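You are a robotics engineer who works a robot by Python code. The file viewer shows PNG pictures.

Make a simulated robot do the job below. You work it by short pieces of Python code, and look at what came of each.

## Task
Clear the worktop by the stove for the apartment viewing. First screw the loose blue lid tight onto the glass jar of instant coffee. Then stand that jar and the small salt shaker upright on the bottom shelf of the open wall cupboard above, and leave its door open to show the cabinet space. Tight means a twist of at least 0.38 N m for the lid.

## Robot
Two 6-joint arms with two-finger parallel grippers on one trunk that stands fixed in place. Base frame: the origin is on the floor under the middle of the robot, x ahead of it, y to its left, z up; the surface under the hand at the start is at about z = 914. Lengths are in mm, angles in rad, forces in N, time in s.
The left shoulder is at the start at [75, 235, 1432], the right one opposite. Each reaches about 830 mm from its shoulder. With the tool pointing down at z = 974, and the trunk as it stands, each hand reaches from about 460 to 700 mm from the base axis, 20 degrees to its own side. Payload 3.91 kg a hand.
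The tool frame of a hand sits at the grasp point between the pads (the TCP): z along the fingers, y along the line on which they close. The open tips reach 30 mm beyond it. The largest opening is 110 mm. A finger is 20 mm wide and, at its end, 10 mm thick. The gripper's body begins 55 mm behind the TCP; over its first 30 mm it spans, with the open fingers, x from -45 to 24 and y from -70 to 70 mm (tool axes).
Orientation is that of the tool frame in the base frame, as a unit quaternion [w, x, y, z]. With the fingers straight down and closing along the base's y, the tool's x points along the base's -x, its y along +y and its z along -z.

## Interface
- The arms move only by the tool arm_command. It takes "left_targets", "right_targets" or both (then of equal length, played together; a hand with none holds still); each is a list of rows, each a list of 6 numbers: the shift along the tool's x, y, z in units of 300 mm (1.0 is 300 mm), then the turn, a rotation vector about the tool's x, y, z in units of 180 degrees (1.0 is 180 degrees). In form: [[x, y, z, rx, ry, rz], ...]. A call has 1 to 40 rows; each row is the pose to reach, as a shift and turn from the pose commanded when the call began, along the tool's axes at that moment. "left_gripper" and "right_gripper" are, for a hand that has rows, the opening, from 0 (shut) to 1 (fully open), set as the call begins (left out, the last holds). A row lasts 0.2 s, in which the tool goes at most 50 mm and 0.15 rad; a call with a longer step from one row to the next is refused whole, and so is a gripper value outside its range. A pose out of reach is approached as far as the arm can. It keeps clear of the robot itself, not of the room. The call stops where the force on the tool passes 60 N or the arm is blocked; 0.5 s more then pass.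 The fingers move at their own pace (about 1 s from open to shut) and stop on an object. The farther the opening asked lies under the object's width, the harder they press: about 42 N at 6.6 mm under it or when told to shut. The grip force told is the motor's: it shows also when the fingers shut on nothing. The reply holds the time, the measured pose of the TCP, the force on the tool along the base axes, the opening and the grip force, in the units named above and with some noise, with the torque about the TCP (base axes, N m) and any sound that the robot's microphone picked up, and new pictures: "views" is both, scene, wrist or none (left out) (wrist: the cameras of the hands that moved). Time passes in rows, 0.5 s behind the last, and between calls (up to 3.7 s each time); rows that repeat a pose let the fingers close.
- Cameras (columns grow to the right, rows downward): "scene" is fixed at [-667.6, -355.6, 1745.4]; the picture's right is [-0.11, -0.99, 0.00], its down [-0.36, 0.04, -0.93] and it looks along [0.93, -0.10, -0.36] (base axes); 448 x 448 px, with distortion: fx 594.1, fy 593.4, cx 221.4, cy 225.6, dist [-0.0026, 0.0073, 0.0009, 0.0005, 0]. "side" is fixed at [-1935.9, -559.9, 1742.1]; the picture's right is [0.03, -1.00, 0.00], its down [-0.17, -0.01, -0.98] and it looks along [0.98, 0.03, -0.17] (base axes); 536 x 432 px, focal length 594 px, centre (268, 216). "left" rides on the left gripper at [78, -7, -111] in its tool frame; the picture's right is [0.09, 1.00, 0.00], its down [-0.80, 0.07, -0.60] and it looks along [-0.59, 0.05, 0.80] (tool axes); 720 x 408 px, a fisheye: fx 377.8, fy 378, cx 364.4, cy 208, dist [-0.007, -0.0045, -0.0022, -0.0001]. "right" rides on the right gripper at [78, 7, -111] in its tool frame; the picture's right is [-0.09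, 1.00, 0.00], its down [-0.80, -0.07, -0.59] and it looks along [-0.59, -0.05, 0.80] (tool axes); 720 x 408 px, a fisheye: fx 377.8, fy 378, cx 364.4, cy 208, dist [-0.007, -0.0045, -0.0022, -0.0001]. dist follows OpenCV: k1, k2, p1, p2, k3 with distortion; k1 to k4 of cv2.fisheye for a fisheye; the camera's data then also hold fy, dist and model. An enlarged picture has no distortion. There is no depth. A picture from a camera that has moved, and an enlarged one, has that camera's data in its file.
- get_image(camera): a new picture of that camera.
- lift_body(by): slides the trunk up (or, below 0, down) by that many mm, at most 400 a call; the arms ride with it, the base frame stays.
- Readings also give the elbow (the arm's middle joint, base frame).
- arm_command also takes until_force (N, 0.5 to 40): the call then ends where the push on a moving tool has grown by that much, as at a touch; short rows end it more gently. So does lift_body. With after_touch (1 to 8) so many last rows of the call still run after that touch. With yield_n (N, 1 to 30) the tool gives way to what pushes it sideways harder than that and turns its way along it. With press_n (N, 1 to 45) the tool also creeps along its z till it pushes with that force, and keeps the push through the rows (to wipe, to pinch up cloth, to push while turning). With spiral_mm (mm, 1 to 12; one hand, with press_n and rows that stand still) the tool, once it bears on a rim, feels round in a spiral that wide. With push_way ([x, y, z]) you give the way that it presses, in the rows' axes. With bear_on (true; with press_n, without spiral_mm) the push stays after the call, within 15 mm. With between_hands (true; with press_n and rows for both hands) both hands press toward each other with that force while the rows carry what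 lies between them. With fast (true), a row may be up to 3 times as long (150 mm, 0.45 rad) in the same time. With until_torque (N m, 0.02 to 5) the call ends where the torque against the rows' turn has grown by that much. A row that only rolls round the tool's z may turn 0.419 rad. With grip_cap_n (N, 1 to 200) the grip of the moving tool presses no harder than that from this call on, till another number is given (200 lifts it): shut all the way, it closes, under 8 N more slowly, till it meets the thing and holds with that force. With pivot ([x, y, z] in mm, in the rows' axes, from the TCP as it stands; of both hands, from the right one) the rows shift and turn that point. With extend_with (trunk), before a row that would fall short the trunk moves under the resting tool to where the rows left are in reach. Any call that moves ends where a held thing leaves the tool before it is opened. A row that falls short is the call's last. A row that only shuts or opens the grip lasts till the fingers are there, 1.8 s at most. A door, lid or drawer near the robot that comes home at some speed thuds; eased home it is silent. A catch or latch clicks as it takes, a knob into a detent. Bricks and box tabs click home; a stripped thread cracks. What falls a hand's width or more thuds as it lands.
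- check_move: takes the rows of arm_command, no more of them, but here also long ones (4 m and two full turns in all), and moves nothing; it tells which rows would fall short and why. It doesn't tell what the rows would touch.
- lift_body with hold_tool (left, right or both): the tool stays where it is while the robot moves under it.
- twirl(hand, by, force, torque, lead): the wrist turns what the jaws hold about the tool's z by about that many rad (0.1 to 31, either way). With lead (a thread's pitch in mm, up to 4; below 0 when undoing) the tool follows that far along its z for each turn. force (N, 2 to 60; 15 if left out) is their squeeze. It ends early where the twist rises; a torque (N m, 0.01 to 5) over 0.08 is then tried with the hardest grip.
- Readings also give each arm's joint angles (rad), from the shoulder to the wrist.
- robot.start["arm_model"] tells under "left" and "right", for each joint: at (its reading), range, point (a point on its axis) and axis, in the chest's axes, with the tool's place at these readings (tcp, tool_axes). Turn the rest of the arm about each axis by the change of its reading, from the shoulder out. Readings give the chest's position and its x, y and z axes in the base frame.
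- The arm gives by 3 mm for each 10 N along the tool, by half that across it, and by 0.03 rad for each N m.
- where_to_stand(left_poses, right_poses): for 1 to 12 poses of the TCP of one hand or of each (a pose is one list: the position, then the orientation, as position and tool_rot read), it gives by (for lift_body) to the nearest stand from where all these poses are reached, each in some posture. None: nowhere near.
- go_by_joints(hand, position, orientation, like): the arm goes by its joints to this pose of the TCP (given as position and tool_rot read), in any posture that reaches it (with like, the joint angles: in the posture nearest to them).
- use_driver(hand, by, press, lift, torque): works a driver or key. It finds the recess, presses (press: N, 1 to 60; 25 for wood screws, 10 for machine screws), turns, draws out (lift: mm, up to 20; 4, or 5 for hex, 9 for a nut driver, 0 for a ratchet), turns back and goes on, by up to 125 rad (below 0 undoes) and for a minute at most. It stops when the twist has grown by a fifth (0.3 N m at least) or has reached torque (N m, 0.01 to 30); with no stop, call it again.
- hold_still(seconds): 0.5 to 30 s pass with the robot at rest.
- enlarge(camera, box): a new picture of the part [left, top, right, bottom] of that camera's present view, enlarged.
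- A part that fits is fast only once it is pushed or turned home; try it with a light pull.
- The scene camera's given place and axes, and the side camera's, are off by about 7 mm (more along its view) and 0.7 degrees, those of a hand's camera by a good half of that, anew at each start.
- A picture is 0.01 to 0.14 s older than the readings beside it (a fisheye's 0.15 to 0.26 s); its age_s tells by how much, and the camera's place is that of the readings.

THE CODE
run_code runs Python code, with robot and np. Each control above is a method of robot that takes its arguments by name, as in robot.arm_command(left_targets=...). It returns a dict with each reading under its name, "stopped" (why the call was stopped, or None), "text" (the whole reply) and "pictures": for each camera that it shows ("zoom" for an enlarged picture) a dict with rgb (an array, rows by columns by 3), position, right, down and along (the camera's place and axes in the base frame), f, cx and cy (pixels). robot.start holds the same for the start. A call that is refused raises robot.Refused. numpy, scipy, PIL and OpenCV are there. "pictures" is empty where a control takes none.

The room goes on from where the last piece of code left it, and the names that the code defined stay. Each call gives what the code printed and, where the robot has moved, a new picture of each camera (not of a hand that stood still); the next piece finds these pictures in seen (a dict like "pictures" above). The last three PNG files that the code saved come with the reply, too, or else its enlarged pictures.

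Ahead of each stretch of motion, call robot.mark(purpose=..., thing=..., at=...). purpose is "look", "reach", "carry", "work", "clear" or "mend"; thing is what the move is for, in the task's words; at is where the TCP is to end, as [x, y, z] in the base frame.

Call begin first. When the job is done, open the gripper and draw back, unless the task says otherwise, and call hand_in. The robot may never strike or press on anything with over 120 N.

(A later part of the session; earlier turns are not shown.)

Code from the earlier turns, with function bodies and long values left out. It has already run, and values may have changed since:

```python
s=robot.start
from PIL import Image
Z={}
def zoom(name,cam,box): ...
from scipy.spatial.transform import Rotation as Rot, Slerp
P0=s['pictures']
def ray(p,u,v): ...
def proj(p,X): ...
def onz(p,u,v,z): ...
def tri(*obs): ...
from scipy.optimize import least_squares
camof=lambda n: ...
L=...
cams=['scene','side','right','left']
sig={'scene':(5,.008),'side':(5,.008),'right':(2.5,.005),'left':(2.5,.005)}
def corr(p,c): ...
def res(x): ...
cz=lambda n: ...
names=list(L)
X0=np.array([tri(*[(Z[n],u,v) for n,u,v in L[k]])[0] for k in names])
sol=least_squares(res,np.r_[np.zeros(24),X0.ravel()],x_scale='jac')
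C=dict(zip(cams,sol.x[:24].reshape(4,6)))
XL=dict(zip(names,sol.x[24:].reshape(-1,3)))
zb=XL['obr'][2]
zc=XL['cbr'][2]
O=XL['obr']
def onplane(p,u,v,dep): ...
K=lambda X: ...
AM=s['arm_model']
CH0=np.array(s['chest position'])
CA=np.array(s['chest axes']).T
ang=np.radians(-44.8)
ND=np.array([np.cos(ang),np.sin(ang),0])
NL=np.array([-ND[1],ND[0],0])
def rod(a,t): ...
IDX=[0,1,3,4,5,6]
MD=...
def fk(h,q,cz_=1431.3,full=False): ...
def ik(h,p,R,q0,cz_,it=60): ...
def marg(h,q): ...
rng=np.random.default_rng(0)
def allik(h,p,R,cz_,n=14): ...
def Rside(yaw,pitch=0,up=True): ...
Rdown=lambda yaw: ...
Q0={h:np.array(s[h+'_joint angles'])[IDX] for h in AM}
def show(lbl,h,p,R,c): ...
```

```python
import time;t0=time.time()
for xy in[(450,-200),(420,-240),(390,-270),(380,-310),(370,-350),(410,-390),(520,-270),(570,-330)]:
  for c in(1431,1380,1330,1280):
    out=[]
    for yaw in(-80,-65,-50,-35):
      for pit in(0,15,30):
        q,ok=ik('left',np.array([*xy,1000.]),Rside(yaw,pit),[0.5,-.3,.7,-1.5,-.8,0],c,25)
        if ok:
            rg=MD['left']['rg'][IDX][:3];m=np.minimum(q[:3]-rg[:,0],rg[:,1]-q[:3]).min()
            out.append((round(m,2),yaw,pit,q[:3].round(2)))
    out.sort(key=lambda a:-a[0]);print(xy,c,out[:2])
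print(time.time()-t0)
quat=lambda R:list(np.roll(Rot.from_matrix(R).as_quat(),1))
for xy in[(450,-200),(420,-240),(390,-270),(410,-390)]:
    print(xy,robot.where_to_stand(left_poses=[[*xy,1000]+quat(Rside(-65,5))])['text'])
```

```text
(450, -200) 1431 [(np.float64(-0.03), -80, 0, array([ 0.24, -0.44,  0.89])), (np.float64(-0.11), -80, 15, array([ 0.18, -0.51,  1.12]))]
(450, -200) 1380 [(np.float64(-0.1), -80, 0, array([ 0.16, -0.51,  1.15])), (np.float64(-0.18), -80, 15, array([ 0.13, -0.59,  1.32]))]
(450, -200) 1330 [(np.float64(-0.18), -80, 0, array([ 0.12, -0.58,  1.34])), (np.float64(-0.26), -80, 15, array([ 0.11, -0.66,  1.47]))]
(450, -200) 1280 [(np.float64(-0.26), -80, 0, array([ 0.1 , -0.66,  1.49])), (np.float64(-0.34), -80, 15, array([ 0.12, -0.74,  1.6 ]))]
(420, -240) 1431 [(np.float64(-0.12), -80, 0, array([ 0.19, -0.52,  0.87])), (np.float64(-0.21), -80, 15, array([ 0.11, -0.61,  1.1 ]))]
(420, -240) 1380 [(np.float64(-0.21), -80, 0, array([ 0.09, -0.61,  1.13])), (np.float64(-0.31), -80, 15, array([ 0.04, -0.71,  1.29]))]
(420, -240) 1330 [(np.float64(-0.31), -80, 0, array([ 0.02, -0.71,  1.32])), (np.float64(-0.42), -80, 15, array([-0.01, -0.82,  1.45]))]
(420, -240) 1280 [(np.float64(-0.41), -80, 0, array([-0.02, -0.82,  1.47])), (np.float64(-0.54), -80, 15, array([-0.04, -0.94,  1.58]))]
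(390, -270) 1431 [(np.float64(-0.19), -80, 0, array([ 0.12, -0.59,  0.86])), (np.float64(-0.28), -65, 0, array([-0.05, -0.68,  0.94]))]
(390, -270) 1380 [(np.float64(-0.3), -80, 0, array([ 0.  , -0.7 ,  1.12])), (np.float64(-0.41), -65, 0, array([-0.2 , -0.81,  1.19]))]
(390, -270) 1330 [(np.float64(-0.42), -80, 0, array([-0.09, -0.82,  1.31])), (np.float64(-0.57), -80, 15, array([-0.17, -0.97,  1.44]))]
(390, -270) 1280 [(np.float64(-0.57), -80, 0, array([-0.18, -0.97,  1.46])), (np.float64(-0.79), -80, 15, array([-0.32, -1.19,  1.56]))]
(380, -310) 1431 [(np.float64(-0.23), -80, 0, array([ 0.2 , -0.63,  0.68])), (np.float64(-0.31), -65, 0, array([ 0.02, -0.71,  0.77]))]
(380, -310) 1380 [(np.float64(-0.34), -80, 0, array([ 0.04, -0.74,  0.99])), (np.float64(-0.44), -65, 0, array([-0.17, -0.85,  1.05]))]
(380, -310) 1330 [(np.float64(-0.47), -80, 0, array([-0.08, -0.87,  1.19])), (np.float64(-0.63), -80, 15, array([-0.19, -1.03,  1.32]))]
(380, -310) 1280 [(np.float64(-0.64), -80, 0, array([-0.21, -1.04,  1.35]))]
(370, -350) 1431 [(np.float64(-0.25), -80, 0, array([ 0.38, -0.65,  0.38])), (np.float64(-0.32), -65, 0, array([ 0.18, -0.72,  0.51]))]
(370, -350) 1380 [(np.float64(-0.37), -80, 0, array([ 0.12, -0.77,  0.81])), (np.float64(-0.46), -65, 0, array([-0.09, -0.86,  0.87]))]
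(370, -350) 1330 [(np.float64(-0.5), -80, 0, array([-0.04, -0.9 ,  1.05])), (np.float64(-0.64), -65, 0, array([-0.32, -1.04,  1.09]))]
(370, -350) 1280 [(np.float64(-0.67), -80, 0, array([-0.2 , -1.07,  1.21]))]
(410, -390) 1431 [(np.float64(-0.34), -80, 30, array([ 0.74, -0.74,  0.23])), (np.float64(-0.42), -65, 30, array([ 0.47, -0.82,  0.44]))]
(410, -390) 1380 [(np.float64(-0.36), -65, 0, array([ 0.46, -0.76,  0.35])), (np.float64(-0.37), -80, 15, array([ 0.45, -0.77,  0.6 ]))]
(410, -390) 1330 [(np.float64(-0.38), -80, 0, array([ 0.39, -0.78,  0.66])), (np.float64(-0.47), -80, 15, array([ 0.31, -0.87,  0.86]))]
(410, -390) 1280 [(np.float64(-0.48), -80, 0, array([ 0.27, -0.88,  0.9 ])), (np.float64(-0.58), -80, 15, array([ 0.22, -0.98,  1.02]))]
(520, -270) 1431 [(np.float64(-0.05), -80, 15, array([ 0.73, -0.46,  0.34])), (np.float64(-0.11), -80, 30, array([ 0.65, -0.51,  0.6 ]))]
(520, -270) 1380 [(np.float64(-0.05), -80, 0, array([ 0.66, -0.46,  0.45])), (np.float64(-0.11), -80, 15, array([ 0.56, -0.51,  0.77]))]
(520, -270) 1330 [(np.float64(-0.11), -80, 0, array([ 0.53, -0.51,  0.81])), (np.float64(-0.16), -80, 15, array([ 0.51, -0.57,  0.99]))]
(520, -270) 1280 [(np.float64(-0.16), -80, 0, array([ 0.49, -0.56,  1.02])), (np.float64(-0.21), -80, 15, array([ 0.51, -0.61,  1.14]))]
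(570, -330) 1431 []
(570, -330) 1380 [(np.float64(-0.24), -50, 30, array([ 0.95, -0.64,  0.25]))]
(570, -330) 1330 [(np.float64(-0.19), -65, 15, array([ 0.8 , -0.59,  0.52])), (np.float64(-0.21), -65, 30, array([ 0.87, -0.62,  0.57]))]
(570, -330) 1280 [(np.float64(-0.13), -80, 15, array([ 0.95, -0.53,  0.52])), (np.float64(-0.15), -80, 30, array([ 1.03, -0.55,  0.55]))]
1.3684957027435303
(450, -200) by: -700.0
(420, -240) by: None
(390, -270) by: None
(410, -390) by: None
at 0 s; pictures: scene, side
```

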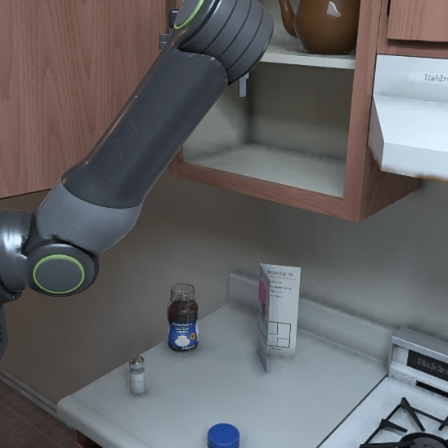

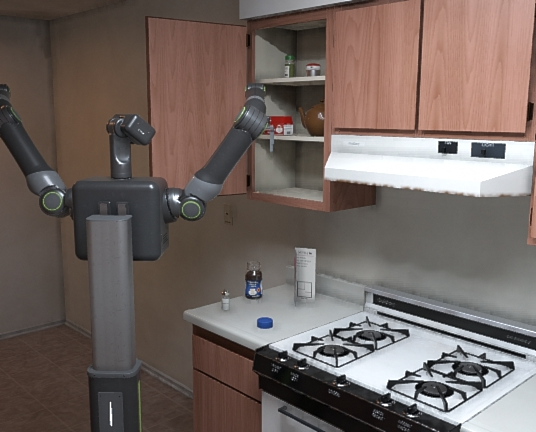

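```python
def onlat(p,u,v,lat):
    o,d=ray(p,u,v);t=((O+lat*NL-o)@NL)/(d@NL);X=o+t*d;return X,K(X)
for a in[('sc2',414,306),('sd2',335,321),('sc2',420,258),('sd2',335,290),('sd2',352,249),('r2',323,243),('r2',127,333)]: print(a,onlat(cz(a[0]),a[1],a[2],-38))
print('wrist in sd2',proj(cz('sd2'),[[314.8,-441,1818.7],[314.8,-441,1848.7],[314.8,-441,1598.7]]))
# obstacles as boxes in the cupboard frame (dep,lat,z)
BOX={'hood':([-190,-800,1480],[300,-38,1665]),'cupR':([0,-800,1665],[305,-36,2200]),'sideR':([0,-36,1365],[305,0,2200]),'sideL':([0,405,1365],[305,441,2200]),
'bottom':([0,-36,1365],[305,441,1400]),'shelf2':([20,0,1634],[305,405,2200]),'wall':([300,-900,0],[400,1500,2400]),'counter':([-345,-36,0],[300,470,914]),'stove':([-400,-800,0],[300,-36,960]),
'leaf':([40,160,914],[160,265,1160]),'shk':([-210,352,914],[-170,392,1003]),'jar':([-30,377,914],[50,457,1080])}
def dbox(k,b): 
    d=np.maximum(np.array(b[0])-k,k-np.array(b[1]));return np.linalg.norm(np.maximum(d,0),axis=-1)+np.minimum(d.max(-1),0)
DA,DB=np.array([650,-400.]),np.array([401,-11.])
def spheres(h,q,c,gap=110):
    p,R,pts,_=fk(h,q,c,True);S=[]
    for t in np.linspace(0,1,8):S.append((*(pts[1]*(1-t)+pts[2]*t),58,0))
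    for t in np.linspace(0,1,8):S.append((*(pts[2]*(1-t)+pts[4]*t),60-25*t,1))
    for z in(-160,-130,-100):S.append((*(p+R@[0,0,z]),45,2))
    for y in(-45,0,45):
        for x in(-20,0):S.append((*(p+R@[x,y,-75]),28,2))
    S.append((*(p+R@[80,0,-118]),30,3))
    for z in(-40,-20,0,20):
        for sg in(-1,1):S.append((*(p+R@[0,sg*(gap/2+6),z]),10,4))
    return np.array(S)
def clear(h,q,c,skip=(),gap=110):
    S=spheres(h,q,c,gap);X=S[:,:3];k=np.stack([(X-O)@ND,(X-O)@NL,X[:,2]],1);o={}
    for n,b in BOX.items():
        if n in skip: continue
        d=dbox(k,b)-S[:,3];o[n]=(d.min(),int(S[d.argmin(),4]))
    t=np.clip((X[:,:2]-DA)@(DB-DA)/((DB-DA)@(DB-DA)),0,1);d=np.hypot(np.linalg.norm(X[:,:2]-DA-t[:,None]*(DB-DA),axis=1),np.maximum(1382-X[:,2],0))-S[:,3];o['door']=(d.min(),int(S[d.argmin(),4]))
    return [(n,round(v[0]),['upper','fore','hand','cam','finger'][v[1]]) for n,v in sorted(o.items(),key=lambda a:a[1][0])[:2]]
for k in('jar','shk','lid','lfb','lff'):print(k,K(XL[k]))
pl=np.array([297,-478,1040.]);ql,ok=ik('right',pl,Rdown(180),[-0.3,0.8,1.77,0.78,-1.42,0.07],1431);print(ql,ok)
for t in np.linspace(0,1,11):
    q=Q0['right']*(1-t)+ql*t;p,R=fk('right',q);print(round(t,1),p.round(),R[:,2].round(2),clear('right',q,1431))
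RT=lambda r,h='right':Rot.from_quat(np.roll(r[h+'_tool_rot'],-1)).as_matrix()
def rows_from(p0,R0,poses):
    return [[*(R0.T@(np.array(p)-p0)/300),*(Rot.from_matrix(R0.T@R).as_rotvec()/np.pi)] for p,R in poses]
p0=np.array(s['right_position']);R0=RT(s)
print(robot.check_move(right_targets=rows_from(p0,R0,[(p0+(pl-p0)*t,R0) for t in np.linspace(0,1,16)[1:]]))['text'])
```

```text
('sc2', 414, 306) (array([ 386.749, -781.562, 1447.866]), array([  74.217,  -38.   , 1447.866]))
('sd2', 335, 321) (array([ 310.378, -705.722, 1497.087]), array([ -33.413,  -38.   , 1497.087]))
('sc2', 420, 258) (array([ 388.219, -783.021, 1499.006]), array([  76.288,  -38.   , 1499.006]))
('sd2', 335, 290) (array([ 309.587, -704.937, 1540.813]), array([ -34.527,  -38.   , 1540.813]))
('sd2', 352, 249) (array([ 334.314, -729.492, 1596.548]), array([   0.32 ,  -38.   , 1596.548]))
('r2', 323, 243) (array([ 335.148, -730.32 , 1512.836]), array([   1.496,  -38.   , 1512.836]))
('r2', 127, 333) (array([ 327.469, -722.695, 1601.695]), array([  -9.326,  -38.   , 1601.695]))
wrist in sd2 [[146.57   87.927]
 [146.5    65.694]
 [147.074 247.868]]
jar [  11.943  416.908 1076.673]
shk [-192.927  370.169 1002.841]
lid [-204.071  113.637  938.855]
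lfb [ 45.553 182.818 914.216]
lff [ 108.259  255.242 1159.492]
[-0.35   1.098  1.996  1.023 -1.439  0.293] True
0.0 [ 315. -441. 1627.] [ 0.  0. -1.] [('hood', 134, 'fore'), ('shelf2', 162, 'hand')]
0.1 [ 337. -479. 1569.] [-0.05 -0.01 -1.  ] [('hood', 79, 'fore'), ('shelf2', 118, 'hand')]
0.2 [ 352. -510. 1507.] [-0.1  -0.03 -0.99] [('hood', 38, 'fore'), ('shelf2', 96, 'hand')]
0.3 [ 361. -533. 1441.] [-0.13 -0.04 -0.99] [('hood', 11, 'fore'), ('bottom', 71, 'finger')]
0.4 [ 365. -548. 1374.] [-0.15 -0.05 -0.99] [('hood', -9, 'fore'), ('bottom', 44, 'hand')]
0.5 [ 362. -554. 1307.] [-0.16 -0.06 -0.99] [('hood', -21, 'fore'), ('bottom', 24, 'hand')]
0.6 [ 355. -553. 1243.] [-0.15 -0.05 -0.99] [('hood', -11, 'fore'), ('bottom', 48, 'hand')]
0.7 [ 344. -543. 1183.] [-0.13 -0.05 -0.99] [('hood', 37, 'fore'), ('bottom', 72, 'hand')]
0.8 [ 330. -527. 1128.] [-0.1  -0.03 -0.99] [('hood', 90, 'fore'), ('bottom', 110, 'fore')]
0.9 [ 314. -504. 1080.] [-0.05 -0.02 -1.  ] [('stove', 132, 'finger'), ('counter', 135, 'finger')]
1.0 [ 297. -478. 1040.] [-0.  0. -1.] [('counter', 96, 'finger'), ('stove', 113, 'finger')]
right hand would fall short: row 3, 4, 5, 6, 7, 8, 9, 10, 11, 12, 13, 14, 15 (row 3: joint 5 at its end (1 is at the shoulder); short by 7.0 mm and 0.0 rad; another posture of the arm reaches the last pose; with extend_with the robot looks for a place from which the rows are in reach)
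at 0 s; pictures: scene, side
```

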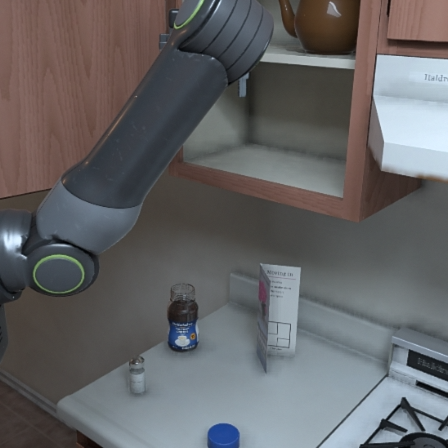

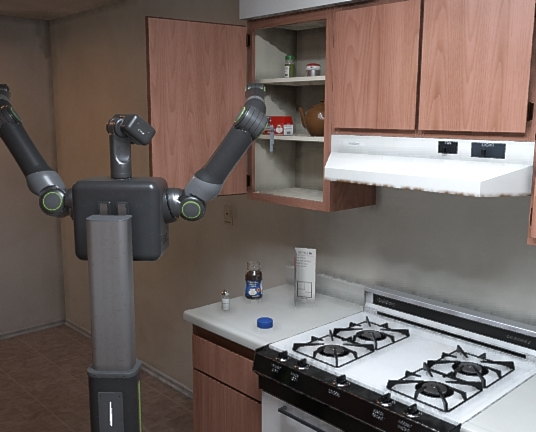

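```python
for a,b in[((390,262),(335,321)),((395,215),(335,290)),((400,170),(352,249))]:
    X,e=tri((cz('sc2'),*a),(cz('sd2'),*b));print(X,K(X),e)
for z in(1510,):print(K(onz(cz('r2'),188,0,z)),K(onz(cz('r2'),323,232,z)),K(onz(corr(P0['right'],C['right']),20,0,z)))
zoom('sd4','side',[300,110,536,230]);zoom('sc5','scene',[330,40,448,200]);zoom('sd5','side',[0,70,140,230]);
```

```text
[ 282.391 -707.929 1510.159] [ -51.716  -59.286 1510.159] [10.8, 10.8]
[ 274.989 -706.11  1554.737] [ -58.25   -63.211 1554.737] [11.3, 11.3]
[ 327.242 -729.156 1597.727] [  -4.934  -42.745 1597.727] [0.7, 0.7]
[ -98.214  -99.149 1510.   ] [  -3.491  -40.687 1510.   ] [-132.873 -123.744 1510.   ]
sd4 {'position': array([-1935.9,  -559.9,  1742.1]), 'right': array([ 0.032, -1.   ,  0.   ]), 'down': array([-0.173, -0.005, -0.985]), 'along': array([ 0.984,  0.032, -0.173]), 'f': 1347.8, 'cx': -72.7, 'cy': 320.5, 'age_s': 0.022, 'rgb': (432, 536, 3)}
sc5 {'position': array([-667.6, -355.6, 1745.4]), 'right': array([-0.109, -0.994,  0.   ]), 'down': array([-0.356,  0.039, -0.934]), 'along': array([ 0.928, -0.102, -0.358]), 'f': 1659.8, 'cx': -191.5, 'cy': 519.6, 'age_s': 0.032, 'rgb': (448, 448, 3)}
sd5 {'position': array([-1935.9,  -559.9,  1742.1]), 'right': array([ 0.032, -1.   ,  0.   ]), 'down': array([-0.173, -0.005, -0.985]), 'along': array([ 0.984,  0.032, -0.173]), 'f': 1602.3, 'cx': 723.6, 'cy': 394.2, 'age_s': 0.022, 'rgb': (432, 536, 3)}
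at 0 s; pictures: sd4.png, sc5.png, sd5.png
```

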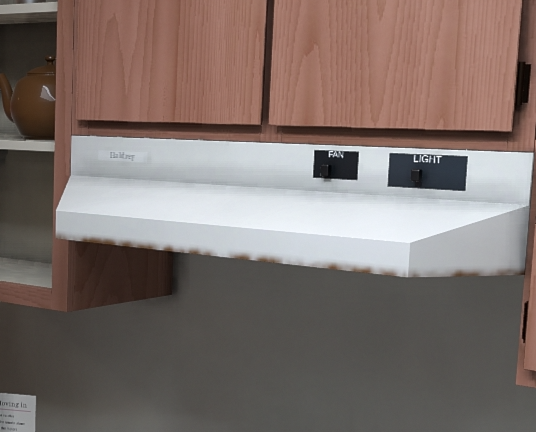

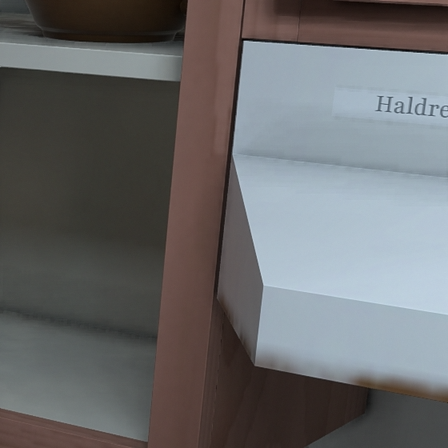

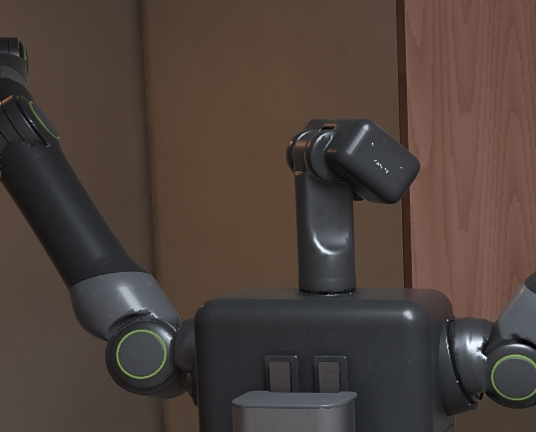

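```python
X,e=tri((cz('sc5'),255,365),(cz('sd2'),335,321));print(X,K(X),e)
BOX['hood']=([-185,-800,1505],[300,-140,1665]);BOX['hood2']=([-125,-800,1505],[300,-90,1665]);BOX['hood3']=([-65,-800,1505],[300,-38,1665])
for pl in([290,-470,1080],[280,-455,1100],[270,-445,1120],[280,-440,1120],[260,-440,1130],[270,-450,1160]):
    ql,ok=ik('right',np.array(pl,float),Rdown(180),[-0.3,1.1,2,1,-1.42,0.07],1431)
    cl=[clear('right',Q0['right']*(1-t)+ql*t,1431)[0] for t in np.linspace(0,1,21)]
    print(pl,ql,ok,min(cl,key=lambda a:a[1]),fk('right',(Q0['right']+ql)/2)[0])
for z in(1130,1115,1085):
  for yaw in(270,225,180,135,90,20):
    q,ok=ik('right',np.array([662,-414,z],float),Rdown(yaw),[0.9,0.49,0.72,0.39,-1.67,-0.16+np.radians(180-yaw)],1431);print(z,yaw,q,ok,clear('right',q,1431,skip=('jar',),gap=64))
```

```text
[ 172.56  -695.932 1510.554] [-138.103 -128.165 1510.554] [1.8, 1.8]
[290, -470, 1080] [-0.408  1.283  2.105  1.144 -1.362  0.419] True ('bottom', 38, 'hand') [ 357.891 -539.513 1322.454]
[280, -455, 1100] [-0.46   1.393  2.195  1.186 -1.298  0.522] True ('hood', 39, 'fore') [ 354.079 -529.408 1326.598]
[270, -445, 1120] [-0.557  1.584  2.267  1.242 -1.134  0.632] True ('hood', 42, 'fore') [ 356.41  -521.43  1333.511]
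[280, -440, 1120] [-0.453  1.467  2.262  1.226 -1.284  0.604] True ('hood', 40, 'fore') [ 351.584 -519.996 1334.288]
[260, -440, 1130] [-0.85   2.022  2.3    1.249 -0.658  0.849] False ('hood', 54, 'fore') [ 381.723 -522.134 1340.463]
[270, -450, 1160] [-0.581  1.771  2.307  1.405 -0.995  0.636] False ('hood', 43, 'fore') [ 362.518 -504.029 1348.6  ]
1130 270 [ 0.916  0.514  0.82   0.414 -1.79  -1.702] True [('sideL', 10, 'fore'), ('bottom', 10, 'fore')]
1130 225 [ 0.916  0.514  0.821  0.414 -1.79  -0.917] True [('sideL', 10, 'fore'), ('bottom', 10, 'fore')]
1130 180 [ 0.915  0.514  0.821  0.414 -1.79  -0.131] True [('sideL', 10, 'fore'), ('bottom', 10, 'fore')]
1130 135 [ 0.915  0.514  0.821  0.414 -1.79   0.654] True [('sideL', 10, 'fore'), ('bottom', 10, 'fore')]
1130 90 [ 0.915  0.514  0.821  0.414 -1.79   1.439] True [('sideL', 10, 'fore'), ('bottom', 10, 'fore')]
1130 20 [ 0.916  0.514  0.821  0.414 -1.79   2.661] True [('sideL', 10, 'fore'), ('bottom', 10, 'fore')]
1115 270 [ 0.907  0.505  0.791  0.407 -1.751 -1.71 ] True [('sideL', 25, 'fore'), ('bottom', 25, 'fore')]
1115 225 [ 0.907  0.505  0.791  0.407 -1.752 -0.925] True [('sideL', 25, 'fore'), ('bottom', 25, 'fore')]
1115 180 [ 0.906  0.505  0.791  0.407 -1.752 -0.139] True [('sideL', 25, 'fore'), ('bottom', 25, 'fore')]
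1115 135 [ 0.906  0.505  0.792  0.407 -1.752  0.646] True [('sideL', 25, 'fore'), ('bottom', 25, 'fore')]
1115 90 [ 0.906  0.504  0.792  0.407 -1.752  1.432] True [('sideL', 25, 'fore'), ('bottom', 25, 'fore')]
1115 20 [ 0.907  0.504  0.791  0.407 -1.752  2.653] True [('sideL', 25, 'fore'), ('bottom', 25, 'fore')]
1085 270 [ 0.896  0.485  0.717  0.394 -1.668 -1.729] True [('sideL', 55, 'fore'), ('bottom', 55, 'fore')]
1085 225 [ 0.896  0.485  0.717  0.394 -1.668 -0.943] True [('sideL', 55, 'fore'), ('bottom', 55, 'fore')]
1085 180 [ 0.896  0.485  0.718  0.394 -1.668 -0.158] True [('sideL', 55, 'fore'), ('bottom', 55, 'fore')]
1085 135 [ 0.895  0.485  0.718  0.394 -1.668  0.628] True [('sideL', 55, 'fore'), ('bottom', 55, 'fore')]
1085 90 [ 0.895  0.485  0.718  0.394 -1.668  1.413] True [('sideL', 55, 'fore'), ('bottom', 55, 'fore')]
1085 20 [ 0.896  0.485  0.717  0.394 -1.668  2.635] True [('sideL', 55, 'fore'), ('bottom', 55, 'fore')]
at 0 s; pictures: none, as the robot has not moved
```

```python
pl=np.array([285,-462,1085.])
ql,ok=ik('right',pl,Rdown(265),[-0.3,1.1,2,1,-1.42,-1.2],1431)
cl=[clear('right',Q0['right']*(1-t)+ql*t,1431)[0] for t in np.linspace(0,1,31)]
mc=min(cl,key=lambda a:a[1]);print(ql,ok,mc)
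q7=lambda q:[float(q[0]),float(q[1]),0.,*map(float,q[2:])]
def rep(r):
    global last
    last=r
    print('stop:',r['stopped'],'t',r['clock'],'p',r['right_position'],'F',r['right_contact_force'],'M',r['right_moment'],'gap',r['right_finger_gap'],r['right_grasp_force'],'q',r['right_joint angles'],'chest',r['chest position'])
    R=RT(r);print('   z',R[:,2],'x',R[:,0],'xyaw',round(np.degrees(np.arctan2(R[1,0],R[0,0])),1),{k:r[k] for k in r if k not in s})
if ok and mc[1]>25:
    robot.mark(purpose='reach',thing='blue lid',at=[296,-478,948])
    r=robot.go_by_joints(hand='right',position=list(pl),orientation=quat(Rdown(265)),like=q7(ql));rep(r);print(r['text'])
```

```text
[-0.424  1.302  2.143  1.145 -1.355 -1.027] True ('hood', 39, 'fore')
stop: None t 3.5 p [285.2, -461.6, 1084.8] F [0.4, 0.6, 0.5] M [0.0, 0.01, -0.03] gap 110.1 0.1 q [-0.41, 1.288, 0.0, 2.14, 1.143, -1.372, -1.03] chest [2.2, -0.7, 1431.3]
   z [ 0.  0. -1.] x [-0.09  -0.996 -0.   ] xyaw -95.2 {}
clock: 3.5
left_position: [393.6, 563.2, 1626.8]
left_tool_rot: [0.0, 0.001, 1.0, 0.0]
left_contact_force: [-0.1, -1.4, 0.4]
left_moment: [-0.03, -0.01, -0.02]
left_finger_gap: 110.2
left_grasp_force: 0.1
left_joint angles: [-0.26, 2.543, 0.0, 0.876, -0.606, 1.899, 2.69]
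left_elbow: [152.0, 437.4, 1706.6]
right_position: [285.2, -461.6, 1084.8]
right_tool_rot: [0.0, -0.674, 0.738, 0.0]
right_contact_force: [0.4, 0.6, 0.5]
right_moment: [0.0, 0.01, -0.03]
right_finger_gap: 110.1
right_grasp_force: 0.1
right_joint angles: [-0.41, 1.288, 0.0, 2.14, 1.143, -1.372, -1.03]
right_elbow: [22.1, -567.7, 1341.8]
trunk travel left (down, up): [-927.0, 13.0]
chest position: [2.2, -0.7, 1431.3]
chest axes: [[1.0, 0.0, -0.002], [0.0, 1.0, 0.0002], [0.002, -0.0002, 1.0]]
at 4 s; pictures: scene, right, side
```

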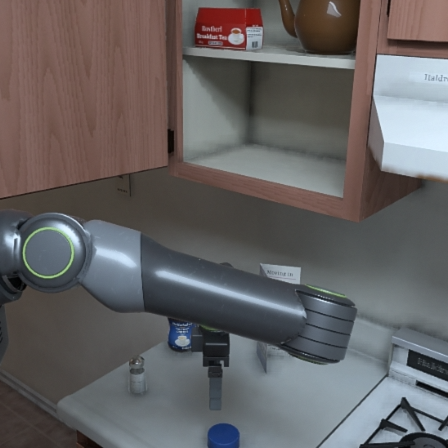

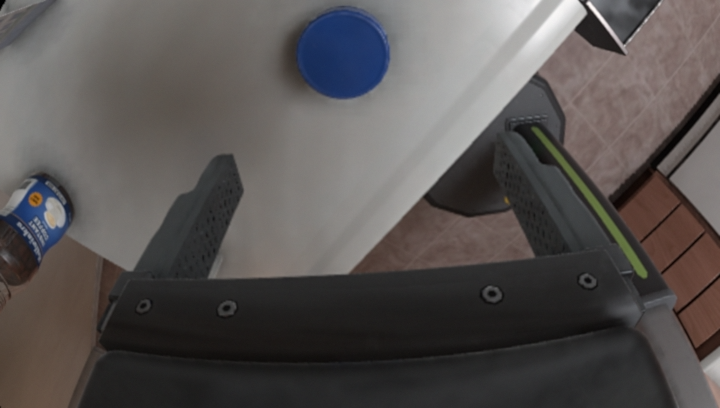

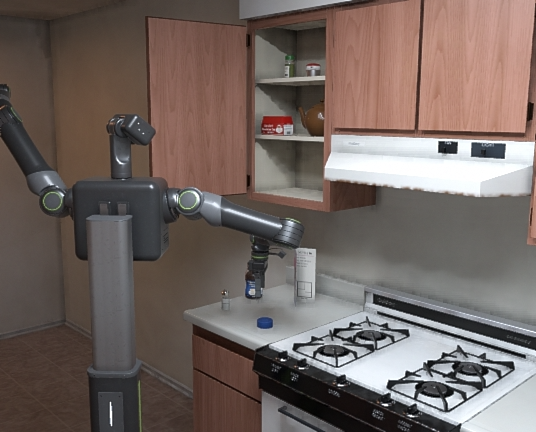

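```python
POSE={n:(np.array(s['right_position']),RT(s)) for n in('r1','r2','r3')}
def zoom(name,cam,box):
    r=robot.enlarge(camera=cam,box=box)
    p=r['pictures']['zoom']; Z[name]=p
    POSE[name]=(np.array(last['right_position']),RT(last))
    Image.fromarray(p['rgb']).save(name+'.png')
    return p
Z['rA']=seen['right'];POSE['rA']=(np.array(last['right_position']),RT(last))
zoom('rA1','right',[280,0,410,115]);zoom('rA2','right',[150,110,590,300]);zoom('sdA','side',[225,225,315,335]);
```

```text
at 4 s; pictures: rA1.png, rA2.png, sdA.png
```

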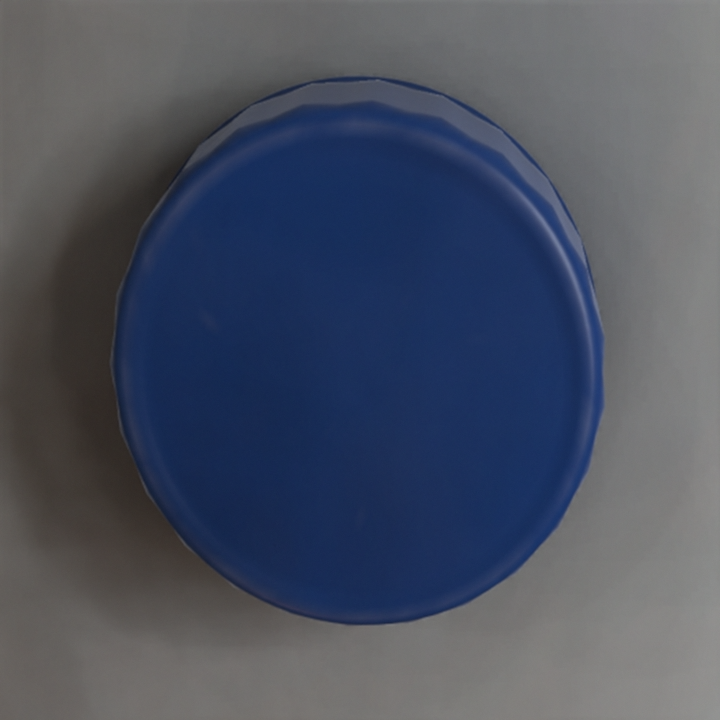

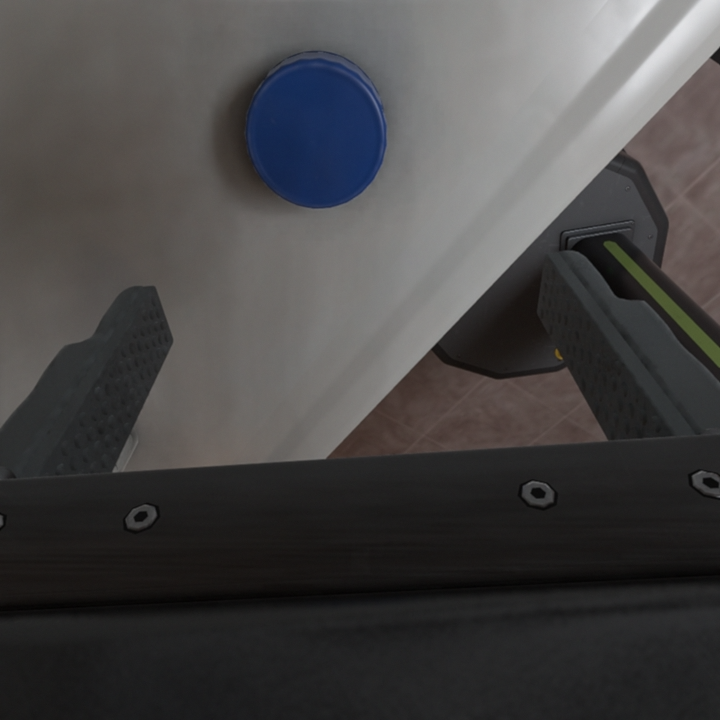

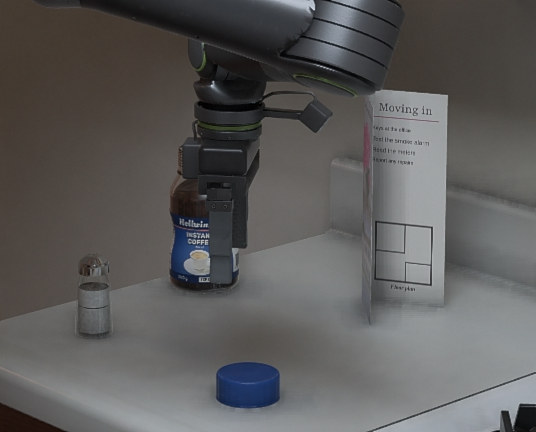

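```python
zoom('scA','scene',[170,320,290,448]);zoom('rA3','right',[0,160,110,320]);zoom('scA2','scene',[160,20,380,230]);
```

```text
at 4 s; pictures: scA.png, rA3.png, scA2.png
```

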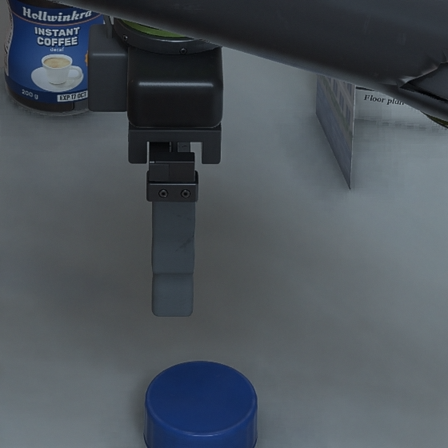

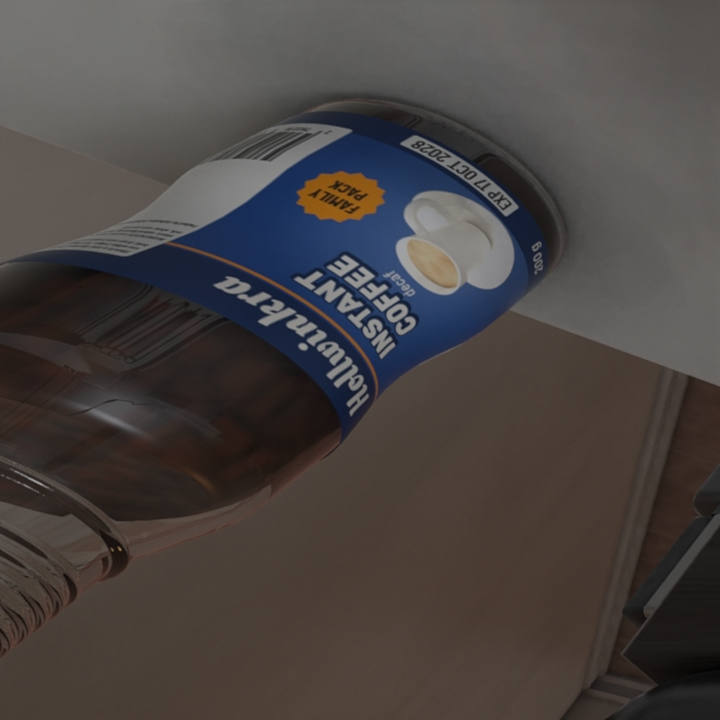

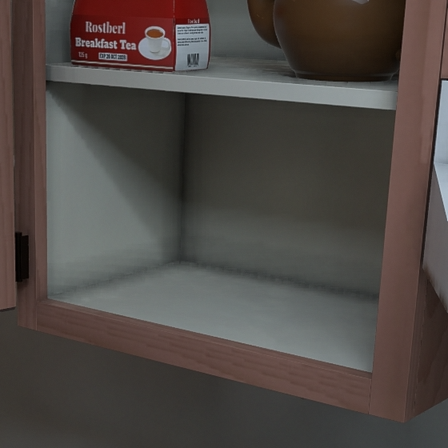

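```python
def corrn(n,C):
    c=C[camof(n)]
    if camof(n)=='right':
        R=POSE[n][1];c=np.r_[R@c[:3],R@c[3:]]
    return corr(Z[n],c)
cz=lambda n:corrn(n,C)
tp=lambda n,x:POSE[n][0]+POSE[n][1]@np.array(x,float)
print(proj(Z['rA2'],[tp('rA2',[a,b,30]) for b in(-55,55) for a in(10,-10)]))
KN=[('rA2',164,314.5,[0,-55,30],.4),('rA2',543,282.5,[0,55,30],.4),('scA',172.5,317,[0,63,29],1),('sdA',221,284,[0,63,29.5],1),('sc2',164,174,[0,-60,30],2.5),('sd2',191,248,[0,-60,30],2)]
L['lid']=L['lid'][:4]+[('rA1',359,368),('scA',201,397)]
L['stk']=[('scj',274,335),('sdj',312,319),('r1',309,531),('rA3',340,197)]
L['cup']=[('scj',215,343),('sdj',255,319),('r1',342,520),('rA3',431,265)]
def ba():
    global C,XL
    names=list(L)
    X0=np.array([tri(*[(Z[n],u,v) for n,u,v in L[k]])[0] for k in names])
    def res(x):
        Cc=dict(zip(cams,x[:24].reshape(4,6)));X=x[24:].reshape(-1,3);r=[]
        for c in cams: r+=list(Cc[c][:3]/sig[c][0])+list(Cc[c][3:]/sig[c][1])
        for j,k in enumerate(names):
            for n,u,v in L[k]:
                o,d=ray(corrn(n,Cc),u,v)
                r+=list(np.cross(X[j]-o,d)/(2.5 if n[0]=='l' else 1.0 if n[0]=='s' else 0.3+np.linalg.norm(X0[j]-o)/700))
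        for n,u,v,xx,sg in KN:
            o,d=ray(corrn(n,Cc),u,v);r+=list(np.cross(tp(n,xx)-o,d)/sg)
        r.append((X[names.index('lfb'),2]-914)/1.5)
        return np.array(r)
    sol=least_squares(res,np.r_[np.zeros(24),X0.ravel()],x_scale='jac')
    C=dict(zip(cams,sol.x[:24].reshape(4,6)));XL=dict(zip(names,sol.x[24:].reshape(-1,3)))
    print(C,sol.cost)
    for k in names: print(k,XL[k],[round(float(np.linalg.norm(np.cross(XL[k]-ray(cz(n),u,v)[0],ray(cz(n),u,v)[1]))),1) for n,u,v in L[k]])
    print([round(float(np.linalg.norm(np.cross(tp(n,xx)-ray(cz(n),u,v)[0],ray(cz(n),u,v)[1]))),1) for n,u,v,xx,sg in KN])
ba()
def fitc(n,pts,z):
    P=np.array([onz(cz(n),u,v,z)[:2] for u,v in pts])
    f=least_squares(lambda x:np.linalg.norm(P-x[:2],axis=1)-x[2],[*P.mean(0),30]);return f.x,np.abs(f.fun).max()
print(fitc('rA1',[(112,362),(118,293),(122,435),(150,497),(236,588),(358,625),(470,602),(556,530),(603,410),(604,345),(375,101),(242,127),(512,160)],938))
```

```text
[[160.926 282.568]
 [179.365 337.804]
 [532.283 252.677]
 [524.618 311.959]]
Traceback (most recent call last):
  File "code15", line 33, in <module>
    ba()
    ~~^^
  File "code15", line 28, in ba
    sol=least_squares(res,np.r_[np.zeros(24),X0.ravel()],x_scale='jac')
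  File "code15", line 25, in res
    o,d=ray(corrn(n,Cc),u,v);r+=list(np.cross(tp(n,xx)-o,d)/sg)
                                              ~~^^^^^^
  File "code15", line 7, in <lambda>
    tp=lambda n,x:POSE[n][0]+POSE[n][1]@np.array(x,float)
                  ~~~~^^^
KeyError: 'sc2'
at 4 s; pictures: none, as the robot has not moved
```

```python
POSE['sc2']=POSE['sd2']=POSE['r1']
ba()
def fitc(n,pts,z):
    P=np.array([onz(cz(n),u,v,z)[:2] for u,v in pts])
    f=least_squares(lambda x:np.linalg.norm(P-x[:2],axis=1)-x[2],[*P.mean(0),30]);return f.x,np.abs(f.fun).max()
print(fitc('rA1',[(112,362),(118,293),(122,435),(150,497),(236,588),(358,625),(470,602),(556,530),(603,410),(604,345),(375,101),(242,127),(512,160)],938))
print(K(tri((cz('scA2'),37,302),(cz('sd2'),139,358))[0]),tri((cz('scA2'),37,302),(cz('sd2'),139,358)))
```

```text
{'scene': array([14.757, -5.991, -1.738, -0.017, -0.002,  0.002]), 'side': array([-1.475,  4.047,  0.803, -0.007, -0.002, -0.002]), 'right': array([-4.445, -1.926,  6.437, -0.004,  0.007,  0.001]), 'left': array([-0.388, -0.223,  0.105, -0.001, -0.002, -0.001])} 27.59426668318879
jar [ 662.36  -417.66  1076.641] [0.4, 0.6, 1.2, 1.9]
shk [ 485.706 -307.485 1001.93 ] [0.6, 0.6, 0.7, 0.9]
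lid [ 296.664 -481.779  939.416] [1.2, 0.5, 2.3, 1.9, 1.1, 0.9]
cbr [ 338.193 -727.714 1365.605] [0.5, 0.5, 0.9]
obr [ 362.879 -701.832 1401.143] [0.9, 0.3, 0.6]
lfb [ 523.461 -607.763  915.003] [0.5, 0.9, 1.2, 2.5]
lff [ 616.37  -598.905 1160.793] [0.2, 0.1, 0.0]
door [ 402.081  -18.889 1383.786] [0.3, 1.7]
stk [ 632.421 -440.816  959.028] [0.1, 0.5, 0.4, 0.3]
cup [ 624.262 -414.565  961.111] [0.4, 0.4, 0.3, 0.2]
[0.6, 0.4, 1.5, 1.3, 1.1, 0.4]
(array([ 296.546, -480.548,   31.984]), np.float64(0.18335897474216978))
[   7.103  419.648 1396.062] (array([ 661.601, -409.537, 1396.062]), [0.3, 0.3])
at 4 s; pictures: none, as the robot has not moved
```

```python
from scipy.interpolate import PchipInterpolator
from scipy.spatial.transform import RotationSpline
CMD=[pl.copy(),Rdown(265)]
def path(wps,step=40,astep=0.13,start=None,ease=True):
    st=start or CMD
    ps=np.array([st[0]]+[w[0] for w in wps],float);Rs=Rot.from_matrix(np.array([st[1]]+[w[1] for w in wps]))
    d=np.maximum(np.linalg.norm(np.diff(ps,axis=0),axis=1)/step,(Rs[:-1].inv()*Rs[1:]).magnitude()/astep)+1e-3
    t=np.r_[0,np.cumsum(d)];fp=PchipInterpolator(t,ps);fr=Slerp(t,Rs)
    tt=np.linspace(0,t[-1],600);P=fp(tt);RR=fr(tt)
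    dd=np.r_[0,np.cumsum(np.maximum(np.linalg.norm(np.diff(P,axis=0),axis=1)/step,(RR[:-1].inv()*RR[1:]).magnitude()/astep)+1e-9)]
    n=max(1,int(np.ceil(dd[-1])))
    w=np.ones(n)
    if ease: w=np.r_[.5,np.ones(n-1),.5]
    u=np.interp(np.cumsum(w)/w.sum()*dd[-1],dd,tt);u[-1]=t[-1]
    return [(fp(a),fr(a).as_matrix()) for a in u]
def sim(poses,q=None,skip=(),gap=110,every=1,c=None):
    q=np.array(last['right_joint angles'])[IDX] if q is None else q
    c=c or last['chest position'][2]
    for i,(p,R) in enumerate(poses):
        q,ok=ik('right',p,R,q,c)
        if i%every==0 or i==len(poses)-1 or not ok: print(i,p.round(),q.round(2),'' if ok else 'FAIL',round(marg('right',q),2),clear('right',q,c,skip,gap))
    return q
def go(poses,grip=None,**kw):
    if grip is not None: kw['right_gripper']=grip
    r=robot.arm_command(right_targets=[[float(a) for a in row] for row in rows_from(CMD[0],CMD[1],poses)],**kw)
    if r['stopped'] or 'press_n' in kw or 'yield_n' in kw: CMD[:]=[np.array(r['right_position']),RT(r)]
    else: CMD[:]=[np.array(poses[-1][0],float),poses[-1][1]]
    rep(r);return r
def chk(poses): print(robot.check_move(right_targets=[[float(a) for a in row] for row in rows_from(CMD[0],CMD[1],poses)])['text'])
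ps=path([([296.5,-480.5,985],Rdown(325))]);sim(ps,every=3)
robot.mark(purpose='reach',thing='blue lid',at=[296.5,-480.5,948])
r=go(ps,grip=0.8)
zoom('rB1','right',[260,40,470,270]);zoom('sdB','side',[240,280,290,335]);zoom('scB','scene',[195,390,255,448]);
```

```text
0 [ 286. -463. 1079.] [-0.41  1.27  2.13  1.13 -1.37 -1.1 ]  0.38 [('counter', 135, 'finger'), ('stove', 139, 'finger')]
3 [ 289. -469. 1046.] [-0.38  1.12  2.04  1.03 -1.43 -1.56]  0.47 [('counter', 102, 'finger'), ('stove', 107, 'finger')]
6 [ 293. -475. 1013.] [-0.34  1.    1.95  0.94 -1.45 -2.01]  0.55 [('counter', 69, 'finger'), ('stove', 85, 'finger')]
9 [ 296. -480.  985.] [-0.32  0.91  1.87  0.87 -1.45 -2.38]  0.56 [('counter', 41, 'finger'), ('stove', 78, 'finger')]
stop: None t 6.0 p [296.8, -480.1, 984.3] F [0.7, 1.5, 0.3] M [0.0, 0.02, 0.01] gap 87.9 0.1 q [-0.311, 0.906, 0.0, 1.861, 0.867, -1.45, -2.384] chest [2.5, -0.5, 1431.3]
   z [-0.002  0.001 -1.   ] x [ 0.821 -0.571 -0.002] xyaw -34.8 {"right joints allow a turn about the tool's z of": [5.236, -0.524]}
at 6 s; pictures: scene, right, side, rB1.png, sdB.png, scB.png
```

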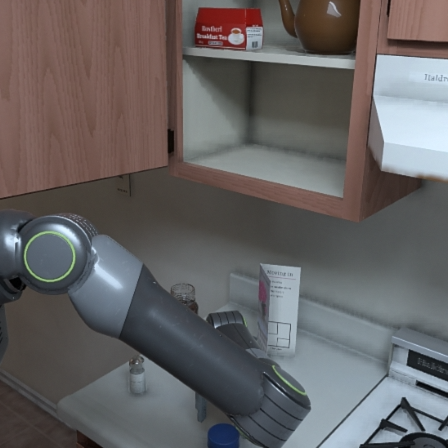

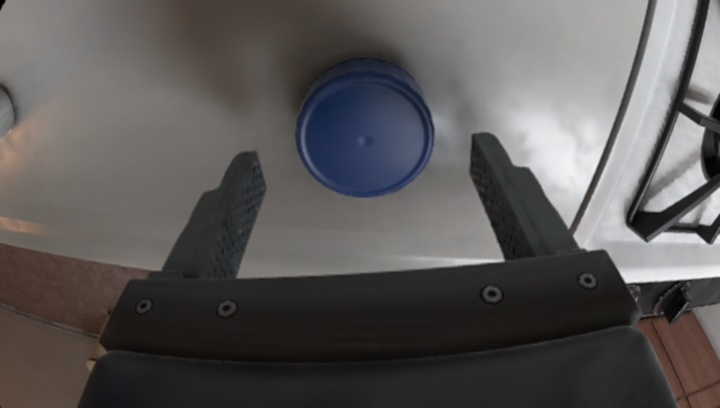

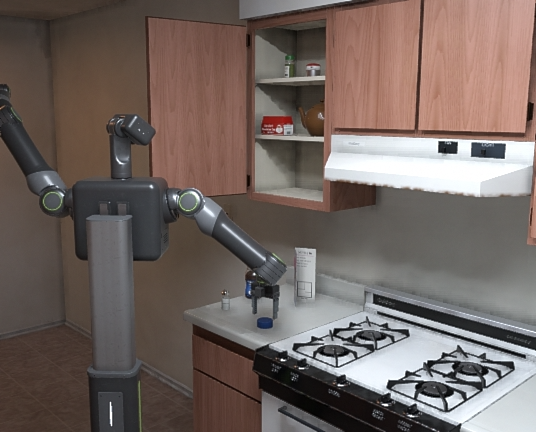

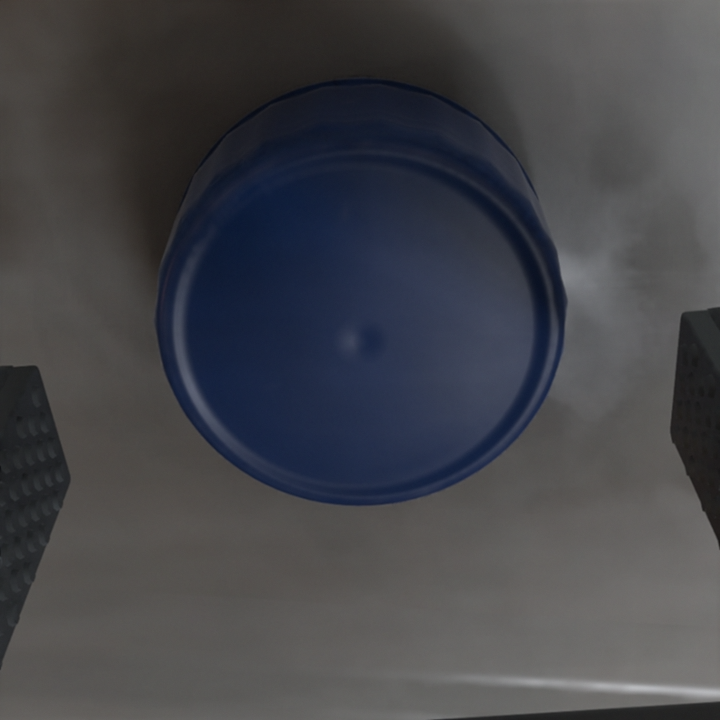

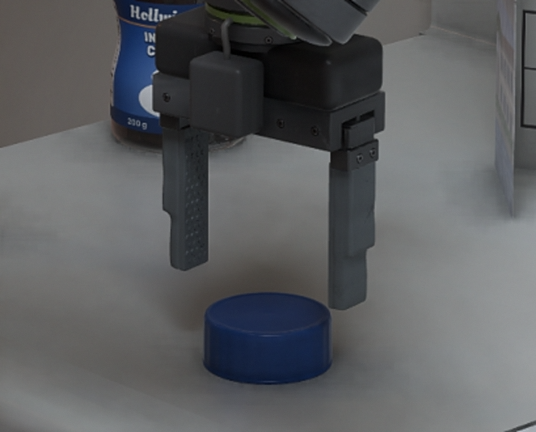

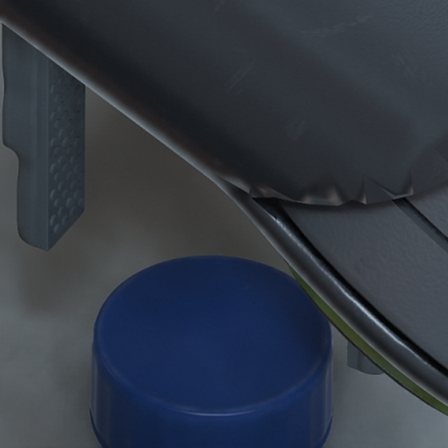

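```python
L['lid']+= [('rB1',361,342),('sdB',267.5,313.5),('scB',213,332)]
KN+=[('rB1',38,367,[10,-44,30],.5),('rB1',70,480,[-10,-44,30],.5),('rB1',682,313,[10,44,30],.5),('rB1',671,438,[-10,44,30],.5),('scB',48,251,[-10,-44,30],.7),('scB',84,208,[10,-44,30],.7),('sdB',185,271,[-10,-44,30],.7),('sdB',207,262,[10,-44,30],.7)]
sig['right']=(4,.006);sig['scene']=(7,.01);sig['side']=(7,.01)
ba()
e=[(155,320),(162,262),(168,381),(205,438),(280,490),(360,505),(440,491),(513,443),(556,372),(567,305)]
for z in(937,939):
    print(fitc('rB1',e,z),fitc('rA1',[(112,362),(118,293),(122,435),(150,497),(236,588),(358,625),(470,602),(556,530),(603,410),(604,345),(375,101),(242,127),(512,160)],z))
for z in(912,914,916): print('base',fitc('rB1',[(200,166),(240,121),(300,88),(360,78),(420,89),(480,121),(520,163)],z))
```

```text
{'scene': array([15.802, -6.87 , -1.379, -0.017, -0.001,  0.003]), 'side': array([-1.595,  5.081,  2.025, -0.007, -0.002, -0.002]), 'right': array([-4.529, -2.138,  6.534, -0.004,  0.007,  0.001]), 'left': array([-0.346, -0.202, -0.005, -0.001, -0.002, -0.001])} 24.491210653517133
jar [ 662.721 -417.452 1076.075] [0.3, 0.5, 1.2, 1.9]
shk [ 485.936 -307.293 1001.477] [0.7, 0.6, 0.6, 0.9]
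lid [ 297.366 -481.425  938.585] [1.0, 0.5, 1.9, 2.3, 1.5, 0.4, 0.5, 0.3, 0.3]
cbr [ 338.347 -727.512 1365.464] [0.4, 0.5, 0.8]
obr [ 363.009 -701.638 1400.99 ] [0.8, 0.3, 0.5]
lfb [ 523.635 -607.569  914.656] [0.5, 0.7, 1.1, 2.7]
lff [ 616.723 -598.73  1160.309] [0.0, 0.0, 0.0]
door [ 402.212  -18.5   1383.606] [0.3, 1.7]
stk [ 632.738 -440.587  958.498] [0.1, 0.5, 0.5, 0.4]
cup [ 624.548 -414.332  960.601] [0.3, 0.3, 0.2, 0.2]
[0.7, 0.2, 1.5, 1.1, 1.5, 0.3, 0.7, 0.7, 0.4, 0.1, 0.2, 0.4, 0.6, 0.7]
(array([ 297.98 , -481.389,   31.237]), np.float64(0.20229979035324774)) (array([ 296.701, -480.248,   32.097]), np.float64(0.182190644301798))
(array([ 298.73 , -481.993,   30.825]), np.float64(0.1996357251111327)) (array([ 296.516, -480.689,   31.844]), np.float64(0.18075418125418707))
base (array([ 297.475, -480.995,   31.885]), np.float64(0.13022580448344456))
base (array([ 298.126, -481.518,   31.524]), np.float64(0.12875326982525692))
base (array([ 298.776, -482.042,   31.164]), np.float64(0.1272807353472345))
at 6 s; pictures: none, as the robot has not moved
```

```python
robot.mark(purpose='reach',thing='blue lid',at=[297.2,-481.2,949])
r=go(path([([297.2,-481.2,949],Rdown(325))],step=15),grip=0.7)
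if not r['stopped']:
    r=go([tuple(CMD)],grip=0)
zoom('rC1','right',[260,90,480,290]);zoom('sdC','side',[240,290,290,335]);
```

```text
stop: None t 7.2 p [296.7, -480.9, 949.7] F [0.1, 1.1, 0.7] M [0.01, -0.01, -0.01] gap 77.1 0.1 q [-0.288, 0.805, 0.0, 1.763, 0.785, -1.426, -2.468] chest [2.4, -0.4, 1431.3]
   z [-0.002  0.001 -1.   ] x [ 0.821 -0.571 -0.002] xyaw -34.8 {"right joints allow a turn about the tool's z of": [5.411, -0.524]}
stop: None t 8.4 p [296.5, -480.8, 950.2] F [-0.8, -0.3, 1.7] M [0.03, -0.04, 0.03] gap 64.5 42.0 q [-0.286, 0.806, 0.0, 1.763, 0.785, -1.429, -2.459] chest [2.1, -0.3, 1431.3]
   z [-0.005 -0.003 -1.   ] x [ 0.817 -0.576 -0.003] xyaw -35.2 {'left_mean force': [0.1, 0.02, 0.18], 'right_mean force': [-0.07, 0.07, 0.69], "right joints allow a turn about the tool's z of": [5.411, -0.524]}
at 8 s; pictures: scene, right, side, rC1.png, sdC.png
```

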